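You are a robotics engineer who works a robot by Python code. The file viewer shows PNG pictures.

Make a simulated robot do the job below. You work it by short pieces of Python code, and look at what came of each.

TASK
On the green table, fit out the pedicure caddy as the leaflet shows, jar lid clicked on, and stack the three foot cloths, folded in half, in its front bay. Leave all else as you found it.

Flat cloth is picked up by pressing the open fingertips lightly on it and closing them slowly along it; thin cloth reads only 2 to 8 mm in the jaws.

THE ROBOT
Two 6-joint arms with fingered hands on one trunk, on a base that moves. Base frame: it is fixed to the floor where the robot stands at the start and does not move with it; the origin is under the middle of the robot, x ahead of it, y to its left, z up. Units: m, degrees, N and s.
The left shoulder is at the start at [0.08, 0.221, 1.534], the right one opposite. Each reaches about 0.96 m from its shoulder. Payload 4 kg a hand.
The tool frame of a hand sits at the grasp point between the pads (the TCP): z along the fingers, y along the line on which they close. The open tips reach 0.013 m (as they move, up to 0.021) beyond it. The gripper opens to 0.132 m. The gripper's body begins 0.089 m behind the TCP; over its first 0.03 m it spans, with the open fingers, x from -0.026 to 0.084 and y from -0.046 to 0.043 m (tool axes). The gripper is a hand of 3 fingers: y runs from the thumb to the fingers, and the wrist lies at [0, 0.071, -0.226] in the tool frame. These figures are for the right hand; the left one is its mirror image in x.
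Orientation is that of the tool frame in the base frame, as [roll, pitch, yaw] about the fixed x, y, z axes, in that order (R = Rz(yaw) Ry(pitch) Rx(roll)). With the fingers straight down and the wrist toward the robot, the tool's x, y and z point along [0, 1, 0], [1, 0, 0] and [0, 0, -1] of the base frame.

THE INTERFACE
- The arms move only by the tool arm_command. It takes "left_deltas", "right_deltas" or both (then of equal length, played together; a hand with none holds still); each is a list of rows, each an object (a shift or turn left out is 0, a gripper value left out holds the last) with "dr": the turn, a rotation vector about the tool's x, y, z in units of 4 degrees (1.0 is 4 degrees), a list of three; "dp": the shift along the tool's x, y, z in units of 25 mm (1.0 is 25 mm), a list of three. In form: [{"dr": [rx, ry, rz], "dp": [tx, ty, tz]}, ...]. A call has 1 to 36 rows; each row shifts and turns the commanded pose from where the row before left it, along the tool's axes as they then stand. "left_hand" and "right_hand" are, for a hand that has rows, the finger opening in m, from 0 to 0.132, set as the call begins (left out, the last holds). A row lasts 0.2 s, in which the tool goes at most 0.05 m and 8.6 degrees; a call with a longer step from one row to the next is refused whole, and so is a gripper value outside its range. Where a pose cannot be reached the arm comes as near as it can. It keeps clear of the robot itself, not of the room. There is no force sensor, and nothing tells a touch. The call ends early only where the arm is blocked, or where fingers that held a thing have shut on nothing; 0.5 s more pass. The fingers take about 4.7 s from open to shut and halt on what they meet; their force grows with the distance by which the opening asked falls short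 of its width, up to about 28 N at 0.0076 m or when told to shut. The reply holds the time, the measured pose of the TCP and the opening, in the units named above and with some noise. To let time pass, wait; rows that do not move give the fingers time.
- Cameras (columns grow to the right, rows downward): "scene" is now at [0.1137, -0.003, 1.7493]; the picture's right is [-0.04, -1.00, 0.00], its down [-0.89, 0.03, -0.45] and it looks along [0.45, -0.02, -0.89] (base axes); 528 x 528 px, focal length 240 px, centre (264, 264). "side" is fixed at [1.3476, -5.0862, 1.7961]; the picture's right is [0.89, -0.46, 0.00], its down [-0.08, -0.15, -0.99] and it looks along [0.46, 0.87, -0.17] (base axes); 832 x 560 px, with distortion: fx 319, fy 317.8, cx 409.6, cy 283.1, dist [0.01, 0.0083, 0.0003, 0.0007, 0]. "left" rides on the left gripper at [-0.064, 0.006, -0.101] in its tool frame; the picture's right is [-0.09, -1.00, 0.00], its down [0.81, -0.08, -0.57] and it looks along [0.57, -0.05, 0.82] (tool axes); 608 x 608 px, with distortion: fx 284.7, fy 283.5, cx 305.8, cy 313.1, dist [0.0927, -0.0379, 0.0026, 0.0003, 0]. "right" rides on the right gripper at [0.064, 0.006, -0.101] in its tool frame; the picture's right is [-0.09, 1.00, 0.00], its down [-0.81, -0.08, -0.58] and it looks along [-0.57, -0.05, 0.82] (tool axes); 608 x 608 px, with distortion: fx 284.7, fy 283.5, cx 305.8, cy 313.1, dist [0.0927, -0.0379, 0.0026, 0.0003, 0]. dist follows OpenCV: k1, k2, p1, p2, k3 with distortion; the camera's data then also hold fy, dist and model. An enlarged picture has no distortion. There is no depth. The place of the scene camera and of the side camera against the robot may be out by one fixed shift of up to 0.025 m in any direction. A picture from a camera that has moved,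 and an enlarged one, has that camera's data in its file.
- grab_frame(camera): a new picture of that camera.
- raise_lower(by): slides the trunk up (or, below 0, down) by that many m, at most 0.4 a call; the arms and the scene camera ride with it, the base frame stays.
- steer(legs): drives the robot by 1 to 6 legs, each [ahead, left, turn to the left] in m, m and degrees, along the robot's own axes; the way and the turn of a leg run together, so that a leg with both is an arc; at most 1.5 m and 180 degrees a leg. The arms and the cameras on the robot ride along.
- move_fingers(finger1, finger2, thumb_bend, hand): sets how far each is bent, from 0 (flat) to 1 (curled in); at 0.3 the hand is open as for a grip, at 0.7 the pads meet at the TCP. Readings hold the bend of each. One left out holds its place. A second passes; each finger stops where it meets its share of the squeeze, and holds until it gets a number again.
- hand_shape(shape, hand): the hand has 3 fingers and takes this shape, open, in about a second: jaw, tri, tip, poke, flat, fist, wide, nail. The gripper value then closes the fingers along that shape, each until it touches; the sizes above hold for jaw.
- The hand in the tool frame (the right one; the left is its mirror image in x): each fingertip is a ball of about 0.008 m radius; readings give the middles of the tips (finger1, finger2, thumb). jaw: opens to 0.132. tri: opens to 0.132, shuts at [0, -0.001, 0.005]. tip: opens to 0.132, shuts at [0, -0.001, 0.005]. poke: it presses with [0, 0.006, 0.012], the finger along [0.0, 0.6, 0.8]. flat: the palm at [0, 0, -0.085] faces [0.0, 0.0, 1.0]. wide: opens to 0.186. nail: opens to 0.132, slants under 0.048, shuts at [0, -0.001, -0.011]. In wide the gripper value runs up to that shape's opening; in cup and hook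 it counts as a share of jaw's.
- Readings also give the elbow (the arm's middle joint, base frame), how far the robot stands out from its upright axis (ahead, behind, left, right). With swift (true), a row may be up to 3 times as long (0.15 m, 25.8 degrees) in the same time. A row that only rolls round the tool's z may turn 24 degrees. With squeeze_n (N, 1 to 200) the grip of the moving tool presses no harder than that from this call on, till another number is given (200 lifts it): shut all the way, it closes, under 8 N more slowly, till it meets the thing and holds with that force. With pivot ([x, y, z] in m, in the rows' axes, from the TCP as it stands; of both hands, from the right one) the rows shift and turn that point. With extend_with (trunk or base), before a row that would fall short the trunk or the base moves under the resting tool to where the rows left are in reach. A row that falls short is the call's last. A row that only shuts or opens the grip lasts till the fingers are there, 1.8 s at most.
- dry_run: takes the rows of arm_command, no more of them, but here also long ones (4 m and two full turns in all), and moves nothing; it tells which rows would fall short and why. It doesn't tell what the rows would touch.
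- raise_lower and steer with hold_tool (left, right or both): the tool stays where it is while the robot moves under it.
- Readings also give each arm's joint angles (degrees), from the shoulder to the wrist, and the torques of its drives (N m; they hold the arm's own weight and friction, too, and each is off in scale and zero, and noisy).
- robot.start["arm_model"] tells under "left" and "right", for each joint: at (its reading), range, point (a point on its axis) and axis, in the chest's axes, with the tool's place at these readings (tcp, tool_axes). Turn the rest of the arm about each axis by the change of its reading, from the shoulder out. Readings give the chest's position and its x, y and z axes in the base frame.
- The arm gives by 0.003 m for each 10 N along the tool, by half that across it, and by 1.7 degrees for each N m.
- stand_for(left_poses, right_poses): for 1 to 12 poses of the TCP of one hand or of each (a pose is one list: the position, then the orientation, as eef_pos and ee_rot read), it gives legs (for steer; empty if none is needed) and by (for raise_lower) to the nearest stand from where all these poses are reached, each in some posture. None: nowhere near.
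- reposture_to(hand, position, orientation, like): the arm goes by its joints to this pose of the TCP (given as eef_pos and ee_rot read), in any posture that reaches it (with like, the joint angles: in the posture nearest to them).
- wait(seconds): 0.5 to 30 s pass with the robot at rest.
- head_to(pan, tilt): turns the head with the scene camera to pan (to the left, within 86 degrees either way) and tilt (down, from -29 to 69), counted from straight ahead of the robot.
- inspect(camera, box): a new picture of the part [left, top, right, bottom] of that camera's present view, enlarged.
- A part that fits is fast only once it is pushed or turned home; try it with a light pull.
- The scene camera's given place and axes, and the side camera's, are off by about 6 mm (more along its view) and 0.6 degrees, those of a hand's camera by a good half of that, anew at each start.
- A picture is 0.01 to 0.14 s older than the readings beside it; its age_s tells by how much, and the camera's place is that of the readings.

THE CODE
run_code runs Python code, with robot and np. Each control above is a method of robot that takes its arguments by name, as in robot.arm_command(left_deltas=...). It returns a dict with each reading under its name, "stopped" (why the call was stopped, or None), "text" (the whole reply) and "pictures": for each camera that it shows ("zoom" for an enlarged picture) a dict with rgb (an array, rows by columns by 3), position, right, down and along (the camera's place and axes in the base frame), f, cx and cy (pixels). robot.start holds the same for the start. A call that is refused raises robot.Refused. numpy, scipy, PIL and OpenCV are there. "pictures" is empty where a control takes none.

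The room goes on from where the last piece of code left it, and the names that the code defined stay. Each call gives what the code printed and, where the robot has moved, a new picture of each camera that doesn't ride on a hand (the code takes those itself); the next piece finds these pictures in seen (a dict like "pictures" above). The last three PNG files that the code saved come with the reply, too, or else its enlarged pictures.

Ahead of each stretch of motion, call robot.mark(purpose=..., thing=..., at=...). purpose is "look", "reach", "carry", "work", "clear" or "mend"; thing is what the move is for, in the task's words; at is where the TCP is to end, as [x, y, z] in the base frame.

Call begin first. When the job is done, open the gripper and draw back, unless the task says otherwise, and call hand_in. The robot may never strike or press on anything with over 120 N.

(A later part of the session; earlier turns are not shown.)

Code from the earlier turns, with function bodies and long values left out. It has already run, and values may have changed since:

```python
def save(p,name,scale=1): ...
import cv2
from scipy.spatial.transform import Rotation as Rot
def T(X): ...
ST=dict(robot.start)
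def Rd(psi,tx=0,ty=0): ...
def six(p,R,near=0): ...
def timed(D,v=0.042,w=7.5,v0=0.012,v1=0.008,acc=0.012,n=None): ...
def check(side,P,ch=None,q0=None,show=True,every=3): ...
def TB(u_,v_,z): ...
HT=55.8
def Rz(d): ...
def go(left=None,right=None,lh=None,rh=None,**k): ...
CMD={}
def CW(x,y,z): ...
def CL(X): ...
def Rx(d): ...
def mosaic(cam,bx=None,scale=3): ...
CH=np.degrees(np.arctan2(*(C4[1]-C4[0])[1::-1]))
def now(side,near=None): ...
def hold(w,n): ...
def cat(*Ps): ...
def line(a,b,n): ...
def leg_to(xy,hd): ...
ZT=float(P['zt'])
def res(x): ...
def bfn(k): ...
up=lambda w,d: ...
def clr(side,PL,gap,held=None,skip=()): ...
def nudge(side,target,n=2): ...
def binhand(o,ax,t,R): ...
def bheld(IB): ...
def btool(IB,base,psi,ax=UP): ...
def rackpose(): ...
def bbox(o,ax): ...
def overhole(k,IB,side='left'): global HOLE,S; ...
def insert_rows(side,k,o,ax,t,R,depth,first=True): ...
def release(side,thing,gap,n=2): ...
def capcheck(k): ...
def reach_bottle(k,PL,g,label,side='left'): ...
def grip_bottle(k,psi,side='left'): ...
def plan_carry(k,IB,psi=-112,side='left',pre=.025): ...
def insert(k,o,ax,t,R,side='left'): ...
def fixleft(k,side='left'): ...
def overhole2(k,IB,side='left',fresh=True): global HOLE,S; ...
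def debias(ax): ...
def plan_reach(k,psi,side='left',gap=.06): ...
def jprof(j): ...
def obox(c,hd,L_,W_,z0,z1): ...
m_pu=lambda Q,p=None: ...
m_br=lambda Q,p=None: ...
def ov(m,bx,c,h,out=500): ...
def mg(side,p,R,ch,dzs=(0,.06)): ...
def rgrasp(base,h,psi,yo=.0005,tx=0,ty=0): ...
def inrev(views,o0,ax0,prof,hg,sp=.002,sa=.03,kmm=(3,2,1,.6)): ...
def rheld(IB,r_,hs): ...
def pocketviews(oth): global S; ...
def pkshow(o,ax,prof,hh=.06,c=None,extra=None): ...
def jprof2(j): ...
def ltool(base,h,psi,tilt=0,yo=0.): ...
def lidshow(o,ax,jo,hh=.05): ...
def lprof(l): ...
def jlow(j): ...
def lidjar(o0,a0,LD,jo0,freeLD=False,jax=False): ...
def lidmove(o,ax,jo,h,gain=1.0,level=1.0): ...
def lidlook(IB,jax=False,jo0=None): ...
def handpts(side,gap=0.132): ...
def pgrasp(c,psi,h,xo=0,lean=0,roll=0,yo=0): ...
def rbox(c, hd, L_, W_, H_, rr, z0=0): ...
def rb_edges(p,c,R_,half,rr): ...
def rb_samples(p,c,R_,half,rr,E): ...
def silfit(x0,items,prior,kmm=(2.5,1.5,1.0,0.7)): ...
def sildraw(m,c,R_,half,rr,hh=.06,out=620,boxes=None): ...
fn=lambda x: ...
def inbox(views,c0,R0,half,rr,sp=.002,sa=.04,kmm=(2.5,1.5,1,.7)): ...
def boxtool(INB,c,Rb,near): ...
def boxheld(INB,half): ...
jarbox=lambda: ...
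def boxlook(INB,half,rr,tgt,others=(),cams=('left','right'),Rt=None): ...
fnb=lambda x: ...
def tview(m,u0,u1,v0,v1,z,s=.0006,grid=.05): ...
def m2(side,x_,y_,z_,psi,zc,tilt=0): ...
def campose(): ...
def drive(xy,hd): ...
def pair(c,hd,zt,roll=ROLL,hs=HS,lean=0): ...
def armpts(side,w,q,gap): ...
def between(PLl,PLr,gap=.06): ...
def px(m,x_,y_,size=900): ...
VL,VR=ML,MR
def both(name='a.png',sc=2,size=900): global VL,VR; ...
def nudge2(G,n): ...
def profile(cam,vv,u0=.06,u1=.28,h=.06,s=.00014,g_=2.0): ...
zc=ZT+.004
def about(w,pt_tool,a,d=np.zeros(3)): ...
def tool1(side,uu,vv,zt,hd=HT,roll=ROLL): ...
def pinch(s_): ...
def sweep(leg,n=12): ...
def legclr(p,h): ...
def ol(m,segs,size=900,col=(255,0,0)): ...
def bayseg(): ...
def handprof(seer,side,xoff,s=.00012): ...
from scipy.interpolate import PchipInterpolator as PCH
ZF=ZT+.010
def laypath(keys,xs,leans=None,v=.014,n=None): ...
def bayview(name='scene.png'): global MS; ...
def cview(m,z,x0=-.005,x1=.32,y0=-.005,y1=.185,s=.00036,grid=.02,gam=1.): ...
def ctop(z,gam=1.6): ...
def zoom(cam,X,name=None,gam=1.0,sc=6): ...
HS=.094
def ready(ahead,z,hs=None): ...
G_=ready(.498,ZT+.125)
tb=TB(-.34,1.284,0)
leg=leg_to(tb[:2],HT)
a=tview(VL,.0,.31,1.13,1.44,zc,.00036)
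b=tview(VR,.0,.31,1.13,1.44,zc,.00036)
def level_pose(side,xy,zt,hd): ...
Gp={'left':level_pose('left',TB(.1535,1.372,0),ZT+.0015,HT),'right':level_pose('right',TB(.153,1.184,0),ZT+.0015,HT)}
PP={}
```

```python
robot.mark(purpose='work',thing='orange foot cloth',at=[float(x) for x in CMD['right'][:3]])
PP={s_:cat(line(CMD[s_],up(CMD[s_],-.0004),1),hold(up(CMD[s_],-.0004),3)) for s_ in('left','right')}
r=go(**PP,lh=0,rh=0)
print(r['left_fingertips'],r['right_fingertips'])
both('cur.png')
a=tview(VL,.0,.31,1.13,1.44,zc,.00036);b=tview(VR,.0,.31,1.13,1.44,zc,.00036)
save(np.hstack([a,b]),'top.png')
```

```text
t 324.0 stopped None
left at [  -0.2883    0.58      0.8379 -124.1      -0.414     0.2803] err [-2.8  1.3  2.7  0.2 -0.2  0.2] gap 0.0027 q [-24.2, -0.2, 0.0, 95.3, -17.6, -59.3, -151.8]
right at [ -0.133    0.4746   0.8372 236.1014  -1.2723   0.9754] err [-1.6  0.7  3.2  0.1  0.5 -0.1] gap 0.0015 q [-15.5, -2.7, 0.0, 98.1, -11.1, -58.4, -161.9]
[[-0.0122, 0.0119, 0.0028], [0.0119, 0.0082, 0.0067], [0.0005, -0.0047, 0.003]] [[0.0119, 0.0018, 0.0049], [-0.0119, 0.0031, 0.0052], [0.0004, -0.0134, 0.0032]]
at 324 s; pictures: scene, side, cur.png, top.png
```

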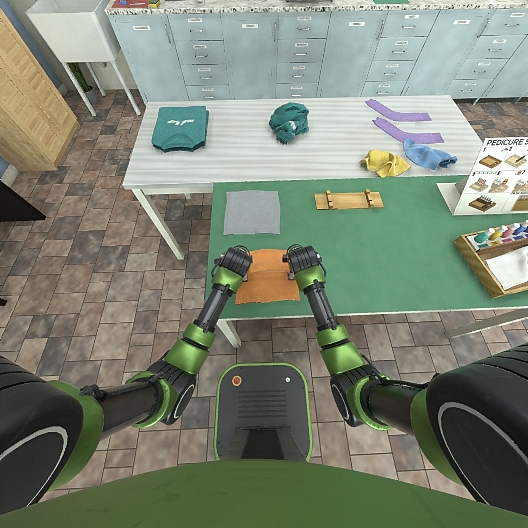

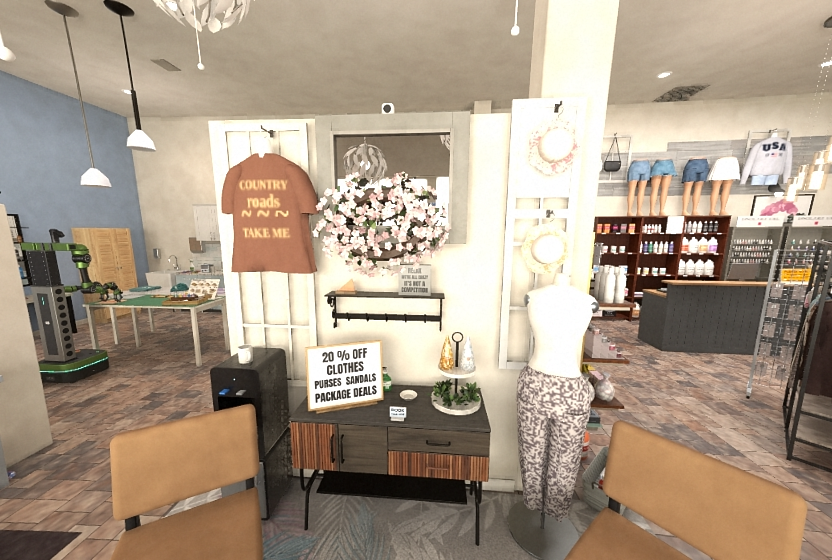

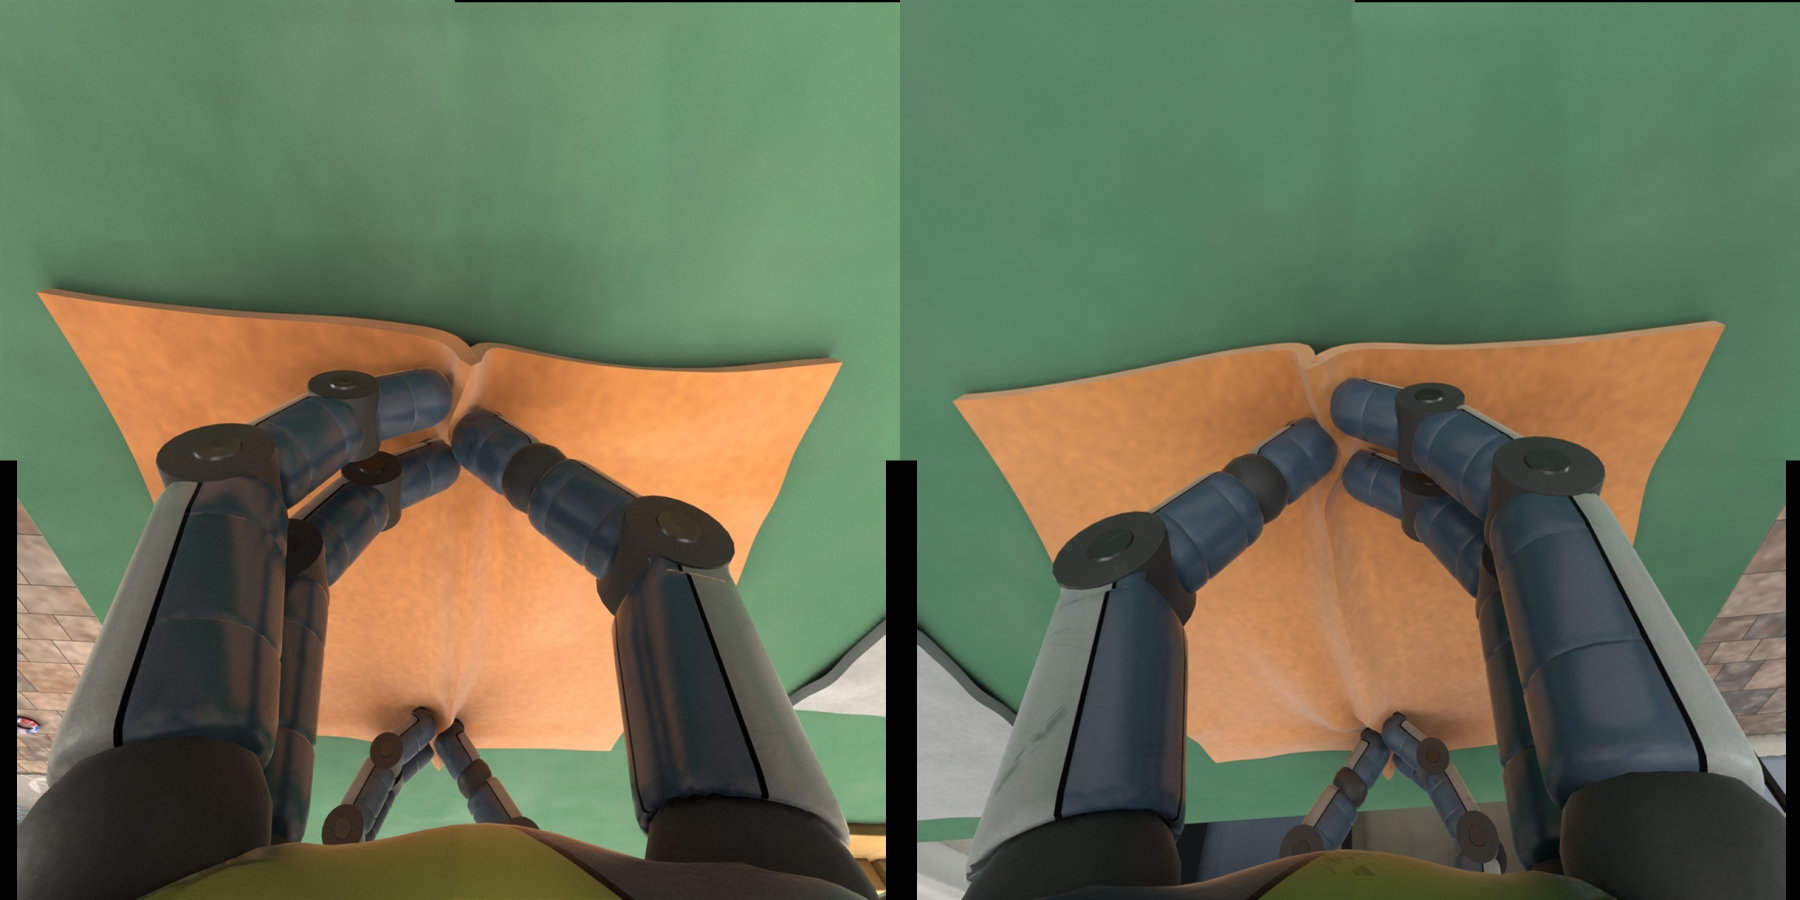

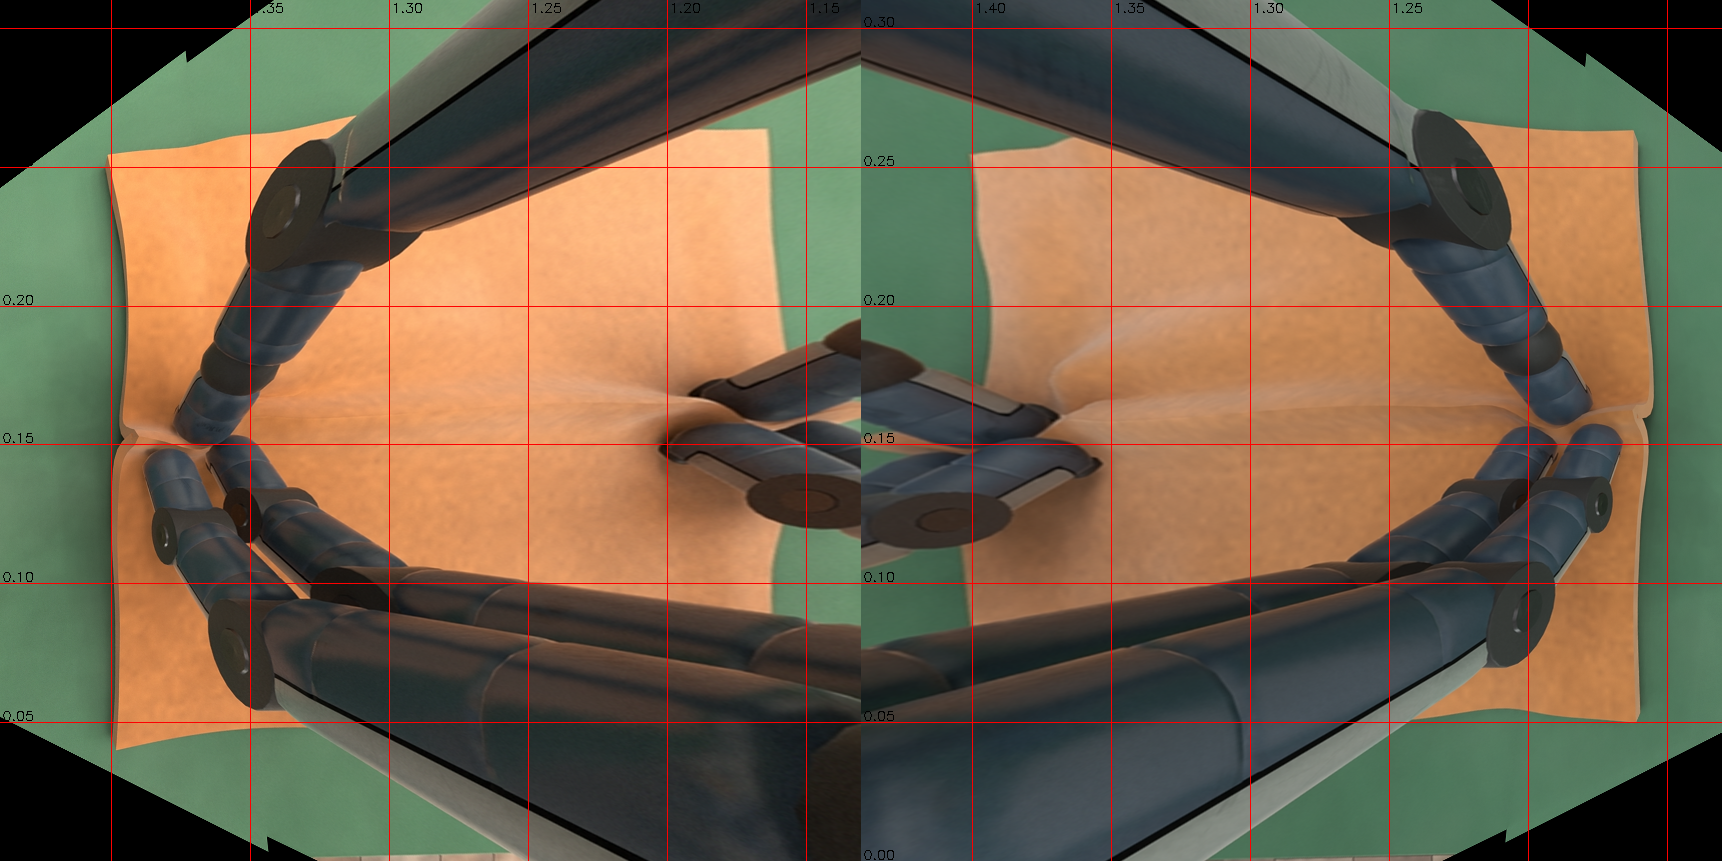

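```python
PP={s_:line(CMD[s_],up(CMD[s_],.04),4) for s_ in('left','right')}
robot.mark(purpose='work',thing='orange foot cloth',at=[float(x) for x in up(CMD['right'],.175)[:3]])
r=go(**PP)
print(r['left_fingertips'],r['right_fingertips'])
both('cur.png')
```

```text
t 325.3 stopped None
left at [  -0.2888    0.5804    0.8754 -124.1005   -0.5529    0.2536] err [-3.3  1.7  0.2  0.2 -0.3  0.2] gap 0.0024 q [-24.1, -0.2, 0.0, 101.6, -16.5, -65.3, -154.0]
right at [ -0.1327   0.475    0.8758 236.1014  -1.2723   0.9754] err [-1.3  1.1  1.8  0.1  0.5 -0.1] gap 0.0012 q [-15.5, -2.5, 0.0, 104.4, -10.5, -64.8, -163.2]
[[-0.0122, 0.0119, 0.0028], [0.0119, 0.0082, 0.0067], [0.0005, -0.0047, 0.003]] [[0.0119, 0.0018, 0.0049], [-0.0119, 0.0031, 0.0052], [0.0002, -0.0127, 0.0028]]
at 325 s; pictures: scene, side, cur.png
```

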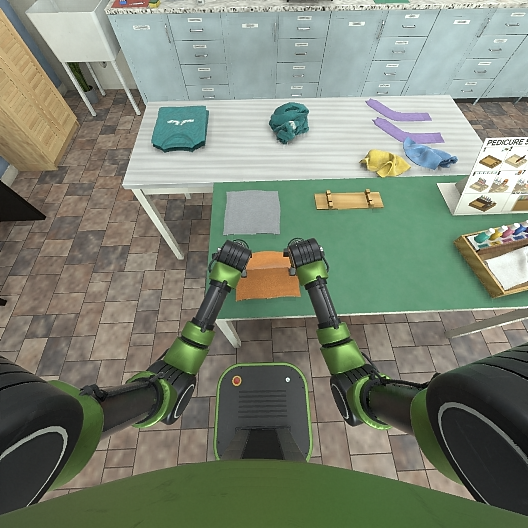

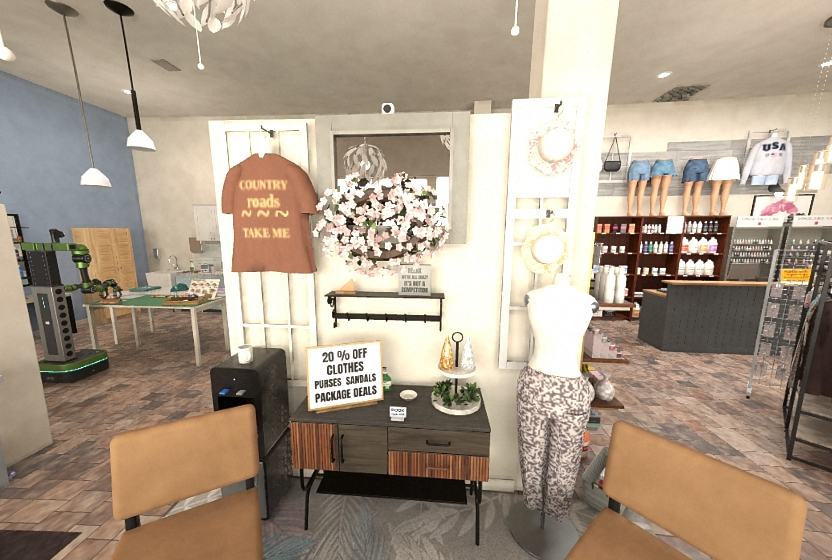

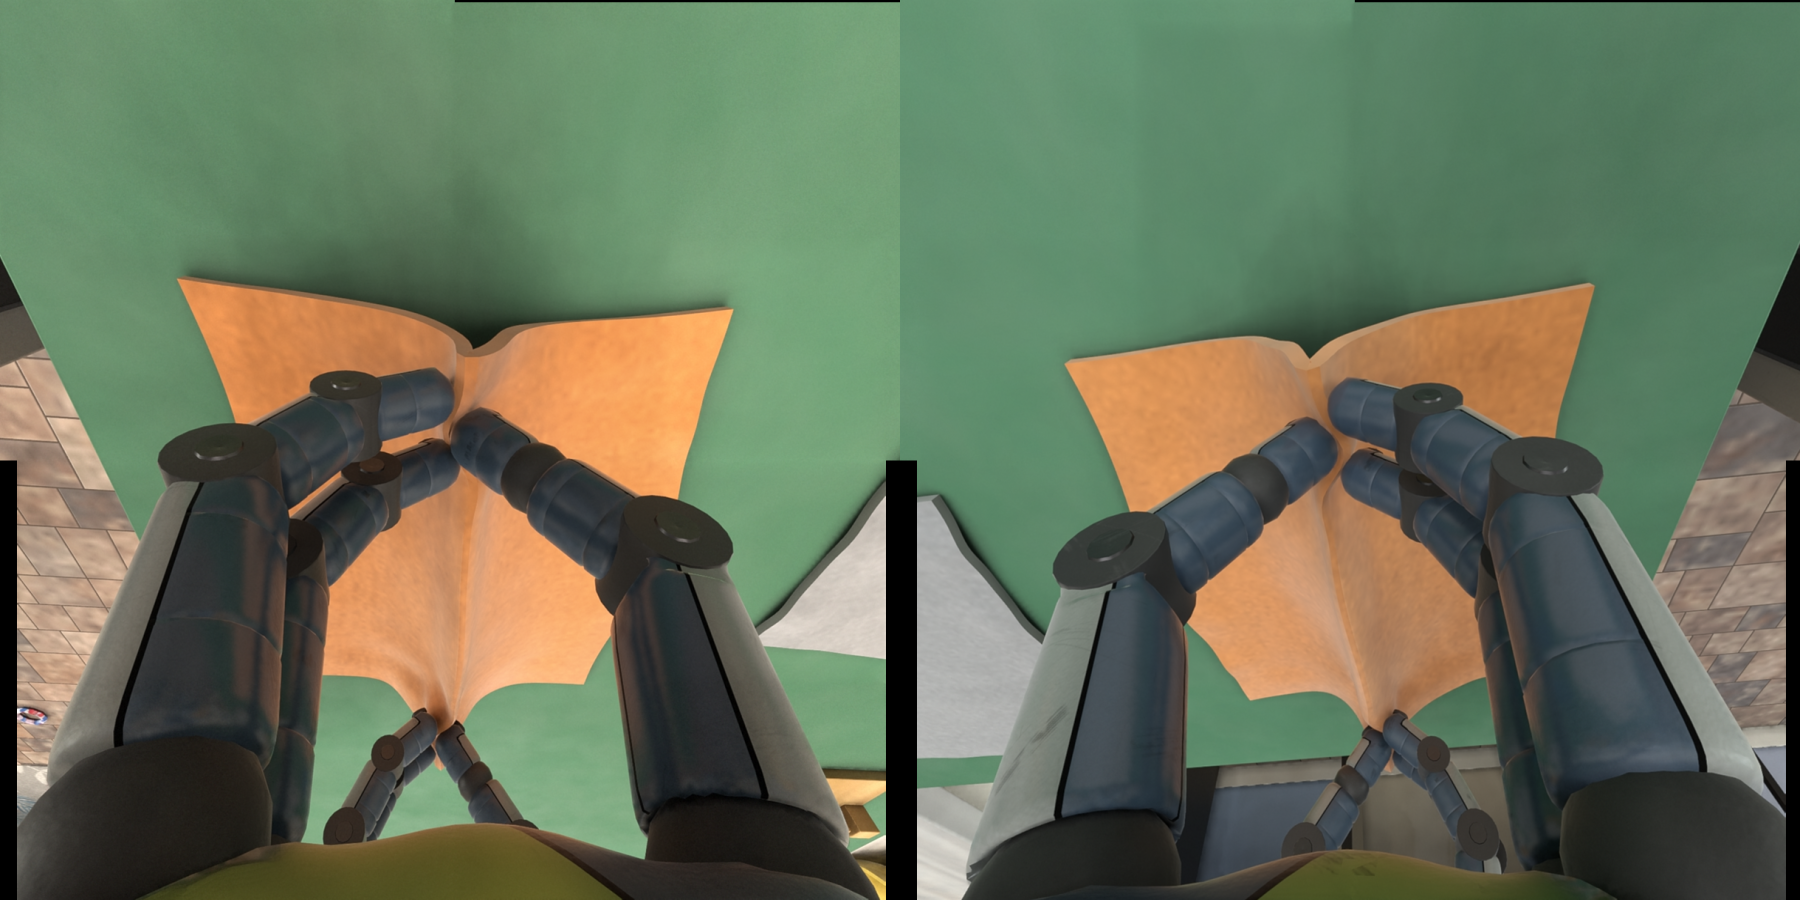

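```python
PINS={}
def setpins():
    for s_ in('left','right'):
        tp=np.array(ST[s_+'_fingertips']);PINS[s_]=np.r_[0,(tp[:2,1].mean()+tp[2,1])/2,.003]
    print(PINS)
def pinch(s_):
    w=now(s_);return w[:3]+Rd(*w[3:])@PINS[s_]
setpins()
x0,y0,hh=ST['robot x, y, heading'];b0=np.array([x0,y0,0])
pl,pr=pinch('left'),pinch('right');span=np.linalg.norm(pl-pr);print(Rz(hh).T@(pl-b0),Rz(hh).T@(pr-b0),span)
PP={}
for s_,sg in(('left',1),('right',-1)):
    tg=b0+Rz(hh)@[.495,-.012+sg*(span/2+.0005),ZT+.185];d=tg-pinch(s_);w=CMD[s_]
    n=8;s=np.linspace(0,1,n+1);sz=.5*s+.5*(3*s**2-2*s**3);sx=np.clip((sz-.4)/.6,0,1);sx=3*sx**2-2*sx**3
    PP[s_]=np.array([w+np.r_[d[:2]*b,d[2]*a,0,0,0] for a,b in zip(sz,sx)]);check(s_,PP[s_],show=False)
```

```text
{'left': array([0.    , 0.0027, 0.003 ]), 'right': array([ 0.    , -0.0051,  0.003 ])}
[0.4961 0.0656 0.8724] [ 0.5032 -0.1221  0.8727] 0.1878927000447812
left rows 8 worst margin(deg,row,joint) (np.float64(10.1), 8, 5) err 0.0000 max dq 3.3 min elbow z 1.07
right rows 8 worst margin(deg,row,joint) (np.float64(6.6), 4, 5) err 0.0000 max dq 3.6 min elbow z 1.07
at 325 s; pictures: none, as the robot has not moved
```

```python
r=go(**PP)
both('cur.png')
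ms=mosaic('scene',[215,230,315,290],6);ms['tag']='x';save(cv2.resize(ms['rgb'],None,fx=2,fy=2,interpolation=cv2.INTER_CUBIC),'scene.png')
```

```text
t 327.5 stopped None
left at [  -0.303     0.5885    1.0103 -124.2005   -0.5525    0.2545] err [-3.   1.3  0.3  0.1 -0.3  0.2] gap 0.0024 q [-21.9, 4.6, 0.0, 119.7, -13.6, -86.8, -162.1]
right at [ -0.1506   0.4763   1.0106 236.1013  -1.1893   0.9196] err [-1.6  0.4  2.1  0.1  0.6 -0.2] gap 0.0012 q [-18.3, 2.9, 0.0, 121.9, -11.2, -87.8, -165.1]
at 328 s; pictures: scene, side, cur.png, scene.png
```

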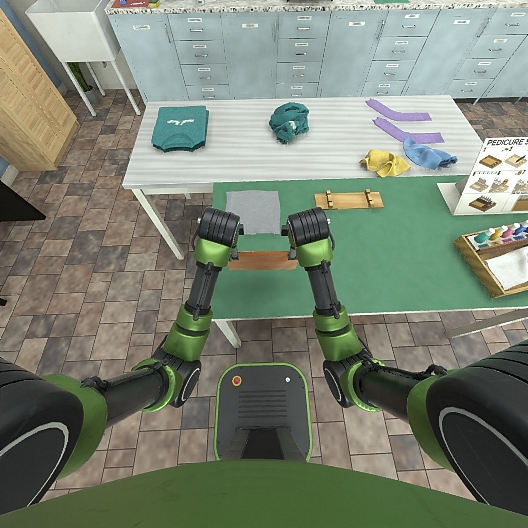

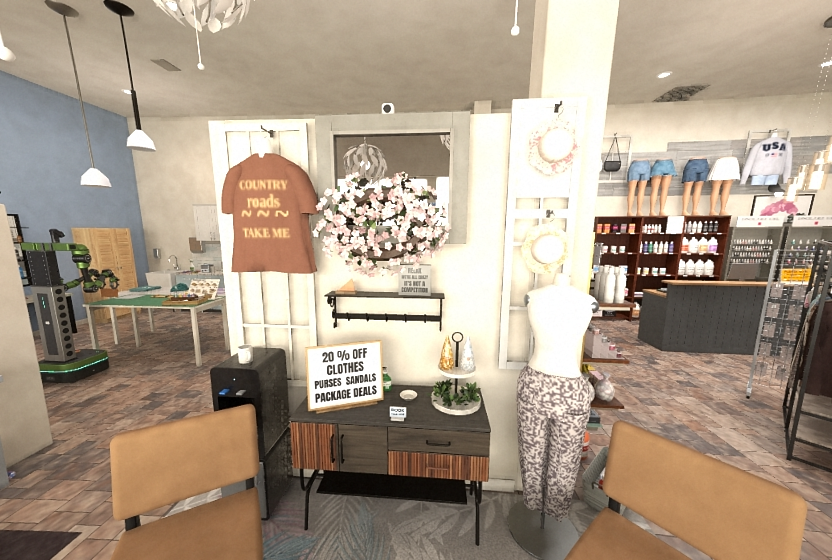

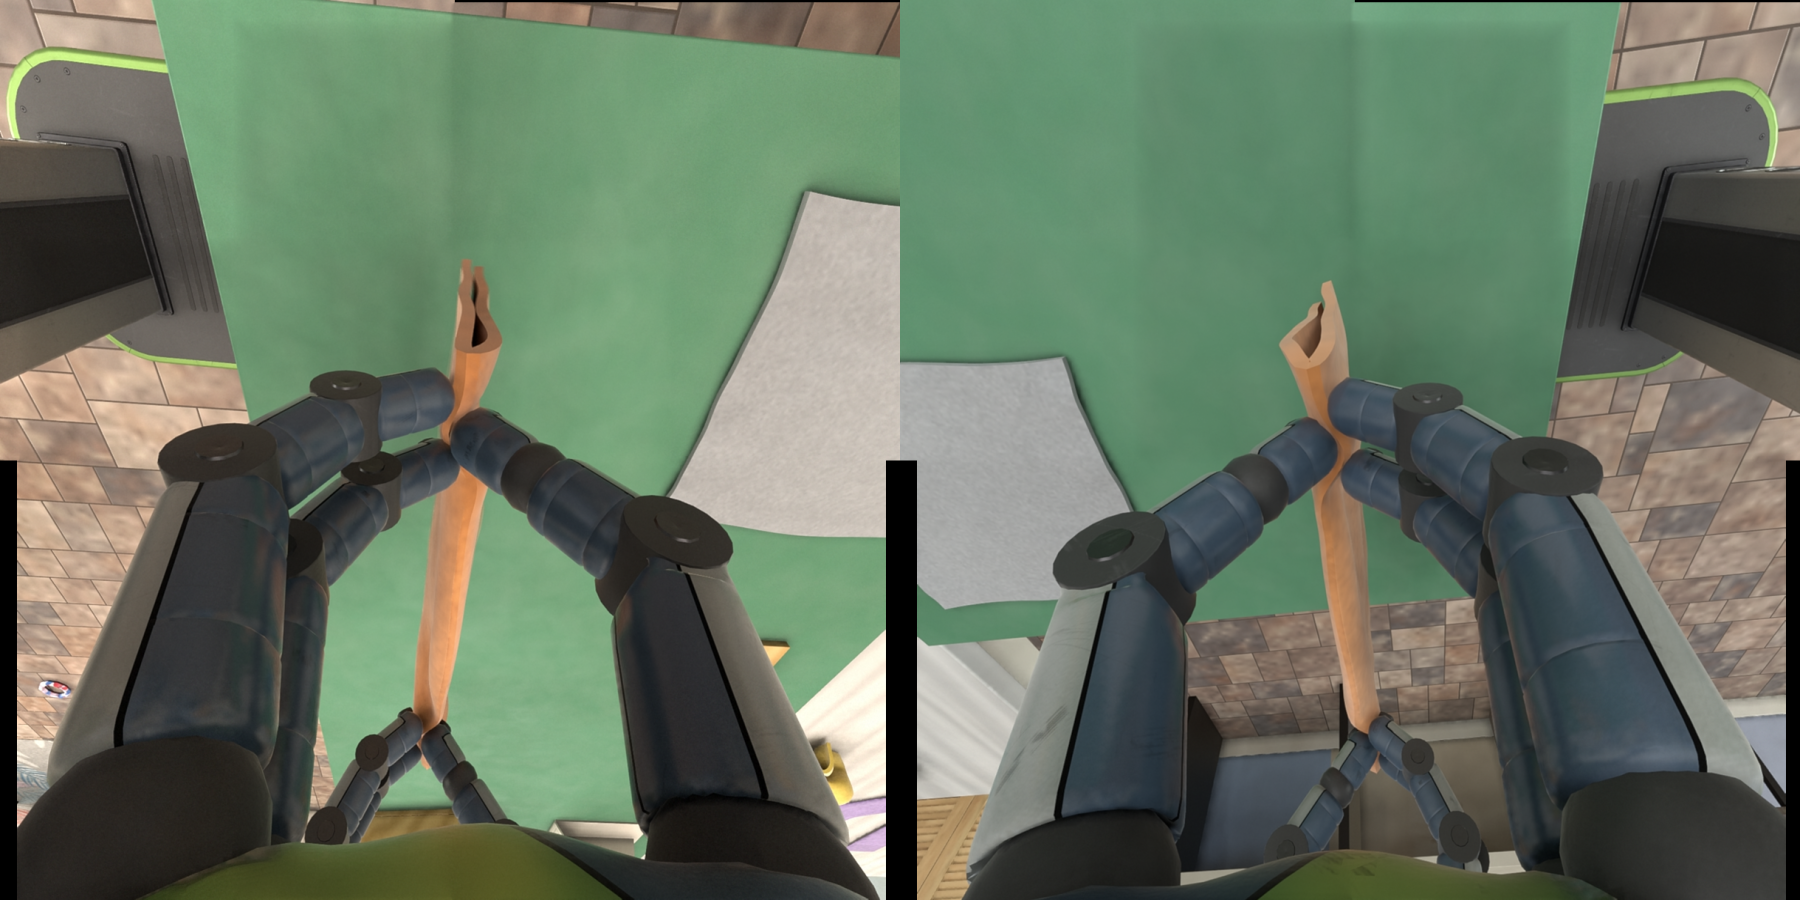

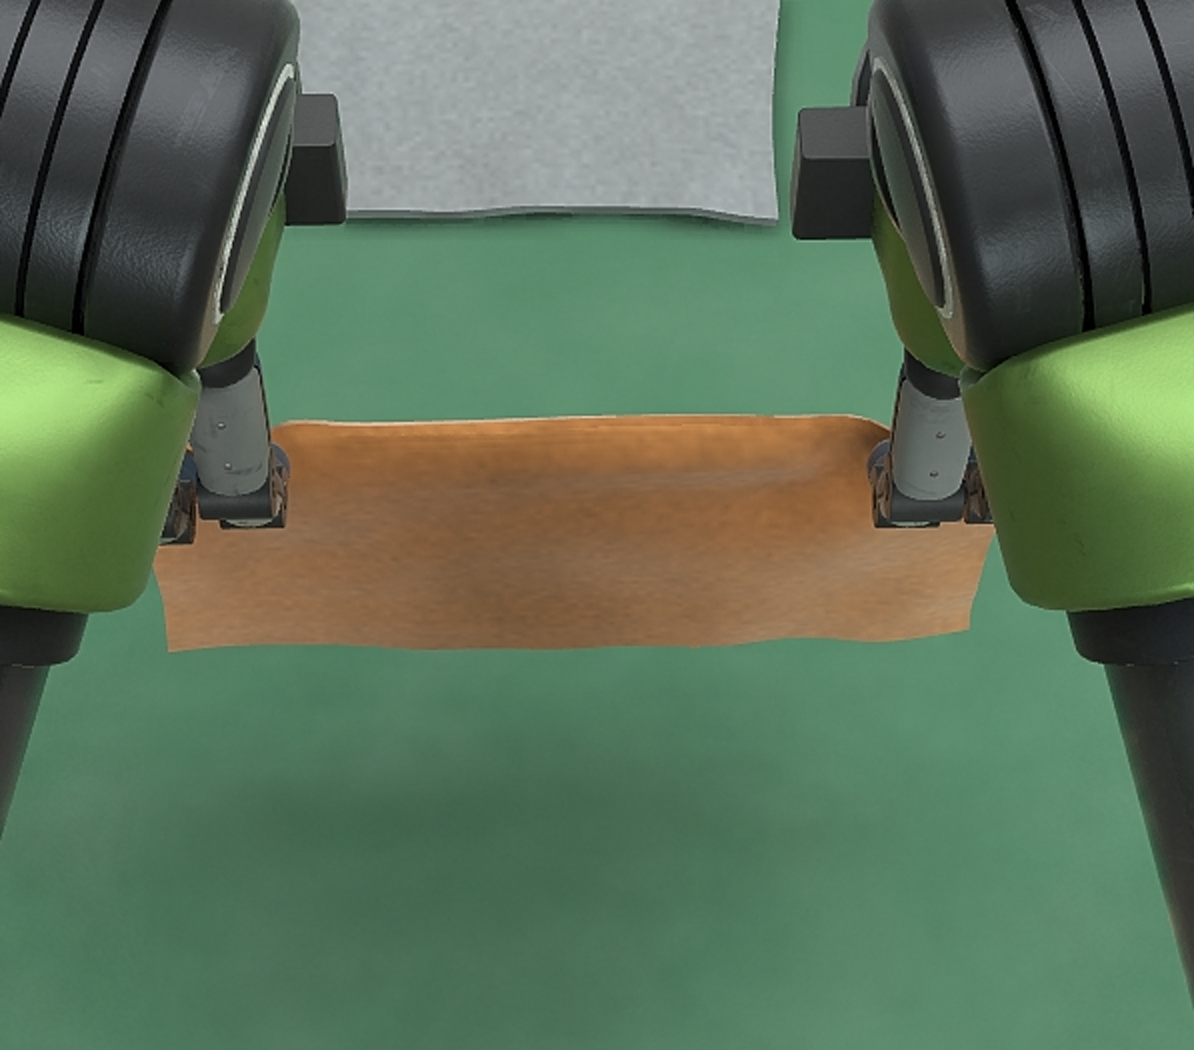

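```python
def baystand(ypin):
    x0,y0,hh=ST['robot x, y, heading'];b0=np.array([x0,y0,0])
    pl,pr=pinch('left'),pinch('right');loc=Rz(hh).T@((pl+pr)/2-b0)
    hd=CH+90;bt=CW(.159,ypin,0)-Rz(hd)@np.r_[loc[:2],0];leg=leg_to(bt[:2],hd)
    for p,h in sweep(leg)[5:]:
        X=[np.r_[p,0]+Rz(h)@np.r_[loc[0],loc[1]+d,0] for d in(.12,-.12)]
        print(T(np.r_[p,0]).round(3),round(h,1),'leg',round(legclr(p,h),3),'cloth ends in caddy',CL(X[0])[:2].round(3),CL(X[1])[:2].round(3))
    return bt,hd
bt,hd=baystand(.08)
robot.mark(purpose='carry',thing='orange foot cloth',at=[float(x) for x in CW(.253,.122,ZF+.048)])
r=drive(bt[:2],hd)
print(r['left_finger_gap'],r['right_finger_gap'])
for s_ in('left','right'):print(s_,(CL(pinch(s_))-[0,0,ZF]).round(4),now(s_)[3:])
both('cur.png');save(np.hstack([ol(VL,bayseg()),ol(VR,bayseg())]),'cur.png');bayview()
```

```text
[-0.364  0.766] 62.0 leg 0.48 cloth ends in caddy [-0.444  0.165] [-0.205  0.14 ]
[-0.362  0.675] 63.0 leg 0.452 cloth ends in caddy [-0.364  0.148] [-0.125  0.126]
[-0.358  0.585] 64.0 leg 0.371 cloth ends in caddy [-0.284  0.131] [-0.044  0.114]
[-0.352  0.495] 65.0 leg 0.292 cloth ends in caddy [-0.203  0.116] [0.036 0.104]
[-0.345  0.405] 66.0 leg 0.216 cloth ends in caddy [-0.123  0.103] [0.117 0.094]
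[-0.336  0.316] 67.0 leg 0.146 cloth ends in caddy [-0.042  0.091] [0.198 0.086]
[-0.325  0.226] 68.0 leg 0.088 cloth ends in caddy [0.039 0.08 ] [0.279 0.08 ]
t 334.7 None leg [-0.096 -1.078 12.149] at [0.4036, -0.4715, 67.1] table [-0.328  0.21 ]
left [-2.5  0.5  0.4  0.1 -0.4  0.2]
right [-2.  -0.3  2.2  0.1  0.4  0. ]
0.0021 0.0012
left [0.0871 0.0727 0.1751] [-113.0009   -0.6742    0.1623]
right [0.2754 0.0689 0.1753] [247.2304  -1.5376   0.7416]
at 335 s; pictures: scene, side, cur.png, scene.png
```

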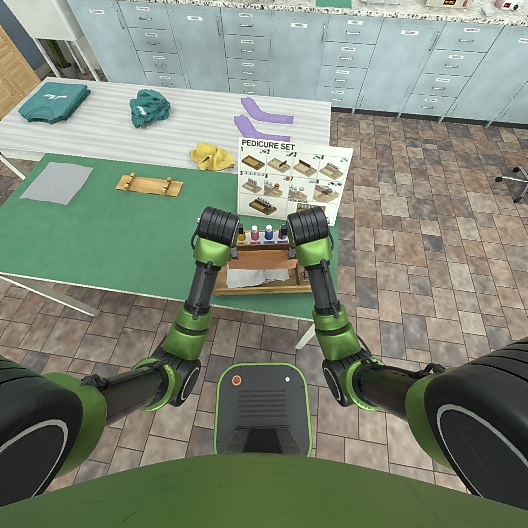

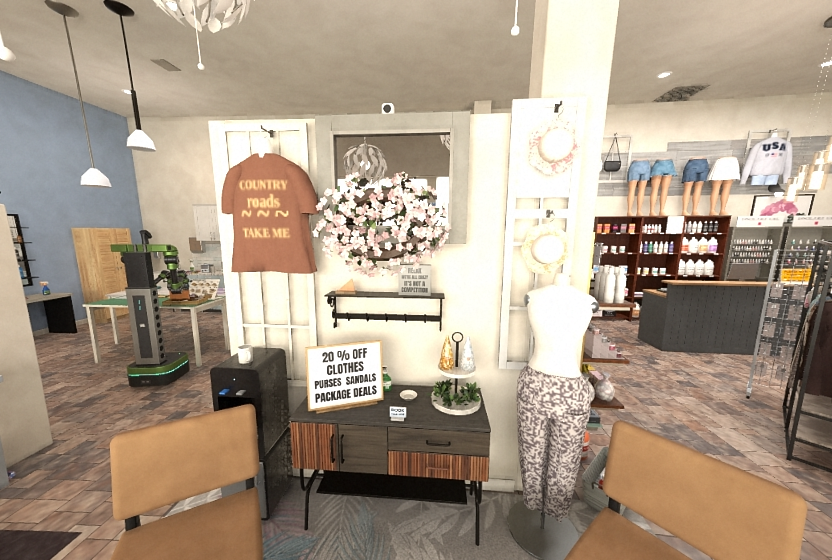

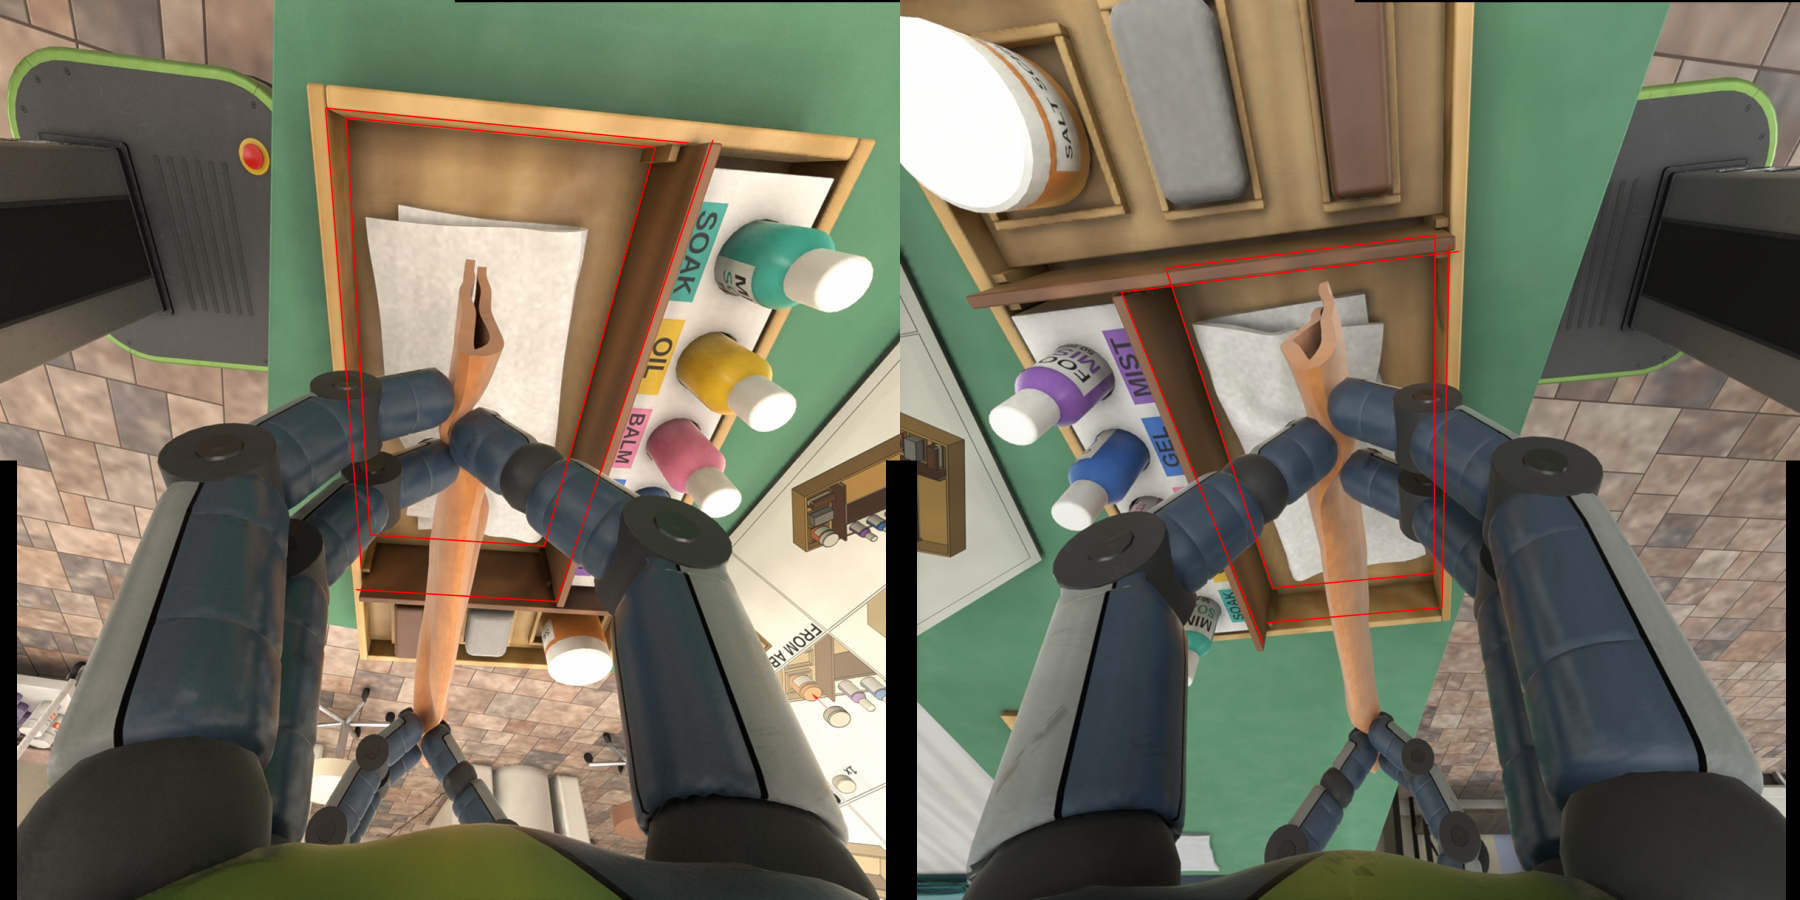

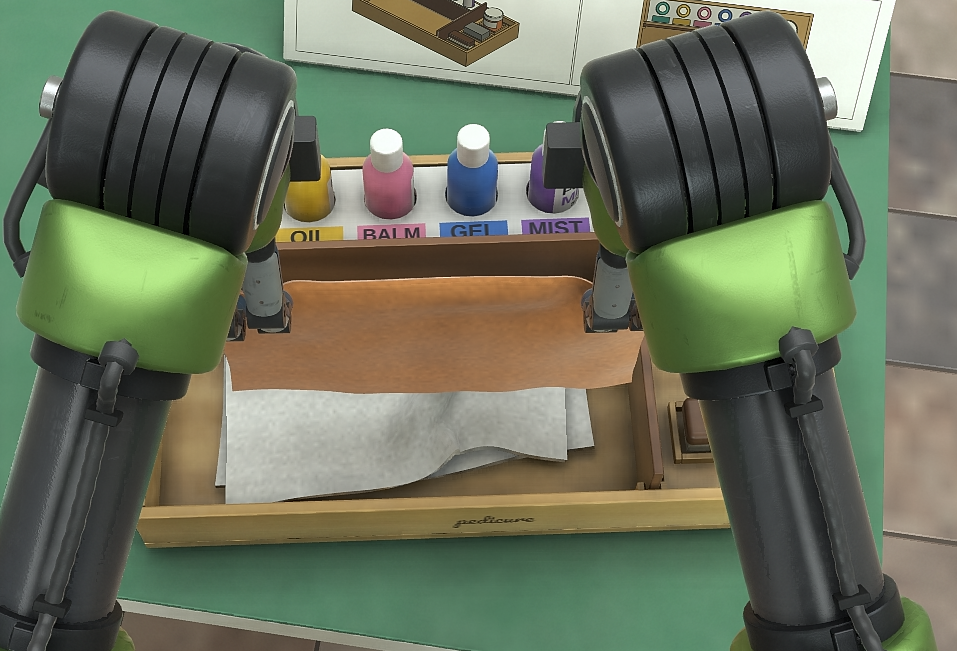

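```python
def laypath(keys,xs,v=.014,n=None):
    out={}
    for s_ in('left','right'):
        w=now(s_);p0=CL(pinch(s_));ks=keys[s_] if isinstance(keys,dict) else keys
        K=np.array([[p0[0],p0[1],p0[2]]]+[[xs[s_],a,ZF+b] for a,b in ks])
        sl=np.r_[0,np.cumsum(np.linalg.norm(np.diff(K,axis=0),axis=1))];sl/=sl[-1]
        tt=np.linspace(0,1,120);X=PCH(sl,K)(tt)
        R0=Rd(*w[3:]);R1=Rd(CH+270);rv=Rot.from_matrix(R0.T@R1).as_rotvec();D=[]
        for t_,x in zip(tt,X):
            R=R0@Rot.from_rotvec(rv*min(1,t_*3)).as_matrix();D.append(six(CW(*x)-R@PINS[s_],R,w[3]))
        D=np.array(D);Pp=timed(D,v=v,v0=.006,v1=.004,acc=.004,n=n);n=len(Pp)-1
        off=CMD[s_]-w;off[3]=(off[3]+180)%360-180
        out[s_]=Pp+off;out[s_][0]=CMD[s_]
    return out
keys=[(.040,.160),(.024,.146),(.023,.135),(.030,.126),(.047,.117),(.063,.108),(.087,.091),(.113,.065),(.123,.053),(.125,.046)]
PP=laypath(keys,{'left':.065,'right':.2535},v=.013)
for s_ in PP:
    check(s_,PP[s_],show=False);clr(s_,PP[s_],.018,skip=('caddy','table'))
print(np.array([CL(w[:3])-[0,0,ZF] for w in PP['left']]).round(3))
```

```text
left rows 19 worst margin(deg,row,joint) (np.float64(9.6), 2, 5) err 0.0000 max dq 2.7 min elbow z 1.07
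clear {'hand:long': (0.007, 19), 'hand:rack': (0.023, 19), 'hand:teal': (0.017, 19), 'hand:yel': (0.027, 19)}
right rows 19 worst margin(deg,row,joint) (np.float64(7.5), 1, 5) err 0.0000 max dq 2.7 min elbow z 1.07
clear {'hand:long': (0.012, 19), 'hand:rack': (0.028, 19), 'hand:short': (0.027, 18), 'hand:pur': (0.027, 19)}
[[0.09  0.076 0.178]
 [0.084 0.07  0.176]
 [0.077 0.063 0.173]
 [0.07  0.053 0.169]
 [0.068 0.043 0.162]
 [0.068 0.032 0.156]
 [0.068 0.026 0.145]
 [0.068 0.028 0.133]
 [0.068 0.038 0.125]
 [0.068 0.049 0.12 ]
 [0.068 0.06  0.114]
 [0.068 0.071 0.108]
 [0.068 0.081 0.1  ]
 [0.068 0.091 0.093]
 [0.068 0.1   0.084]
 [0.068 0.109 0.075]
 [0.068 0.117 0.067]
 [0.068 0.123 0.06 ]
 [0.068 0.127 0.054]
 [0.068 0.128 0.049]]
at 335 s; pictures: none, as the robot has not moved
```

```python
r=go(**PP)
for s_ in('left','right'):print(s_,(CL(pinch(s_))-[0,0,ZF]).round(4),(CL(now(s_)[:3])-[0,0,ZF]).round(4))
both('cur.png');bayview();ctop(ZF+.018,1.2)
```

```text
t 339.3 stopped None
left at [   0.518     0.0719    0.8809 -112.0003    0.2604    0.1105] err [-3.3 -0.1 -0.   0.1 -0.2  0.3] gap 0.0021 q [-16.8, 4.6, 0.0, 96.9, -12.9, -63.2, -160.6]
right at [  0.6909  -0.0034   0.8815 248.1002   0.1483  -0.1674] err [-1.7  1.2  2.4  0.1  0.6 -0.1] gap 0.0012 q [-19.1, 5.1, 0.0, 96.4, -13.1, -63.2, -160.1]
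left [0.0657 0.1237 0.0456] [0.0657 0.1264 0.0486]
right [0.2536 0.1257 0.0463] [0.2536 0.1206 0.0493]
at 339 s; pictures: scene, side, cur.png, scene.png, top.png
```

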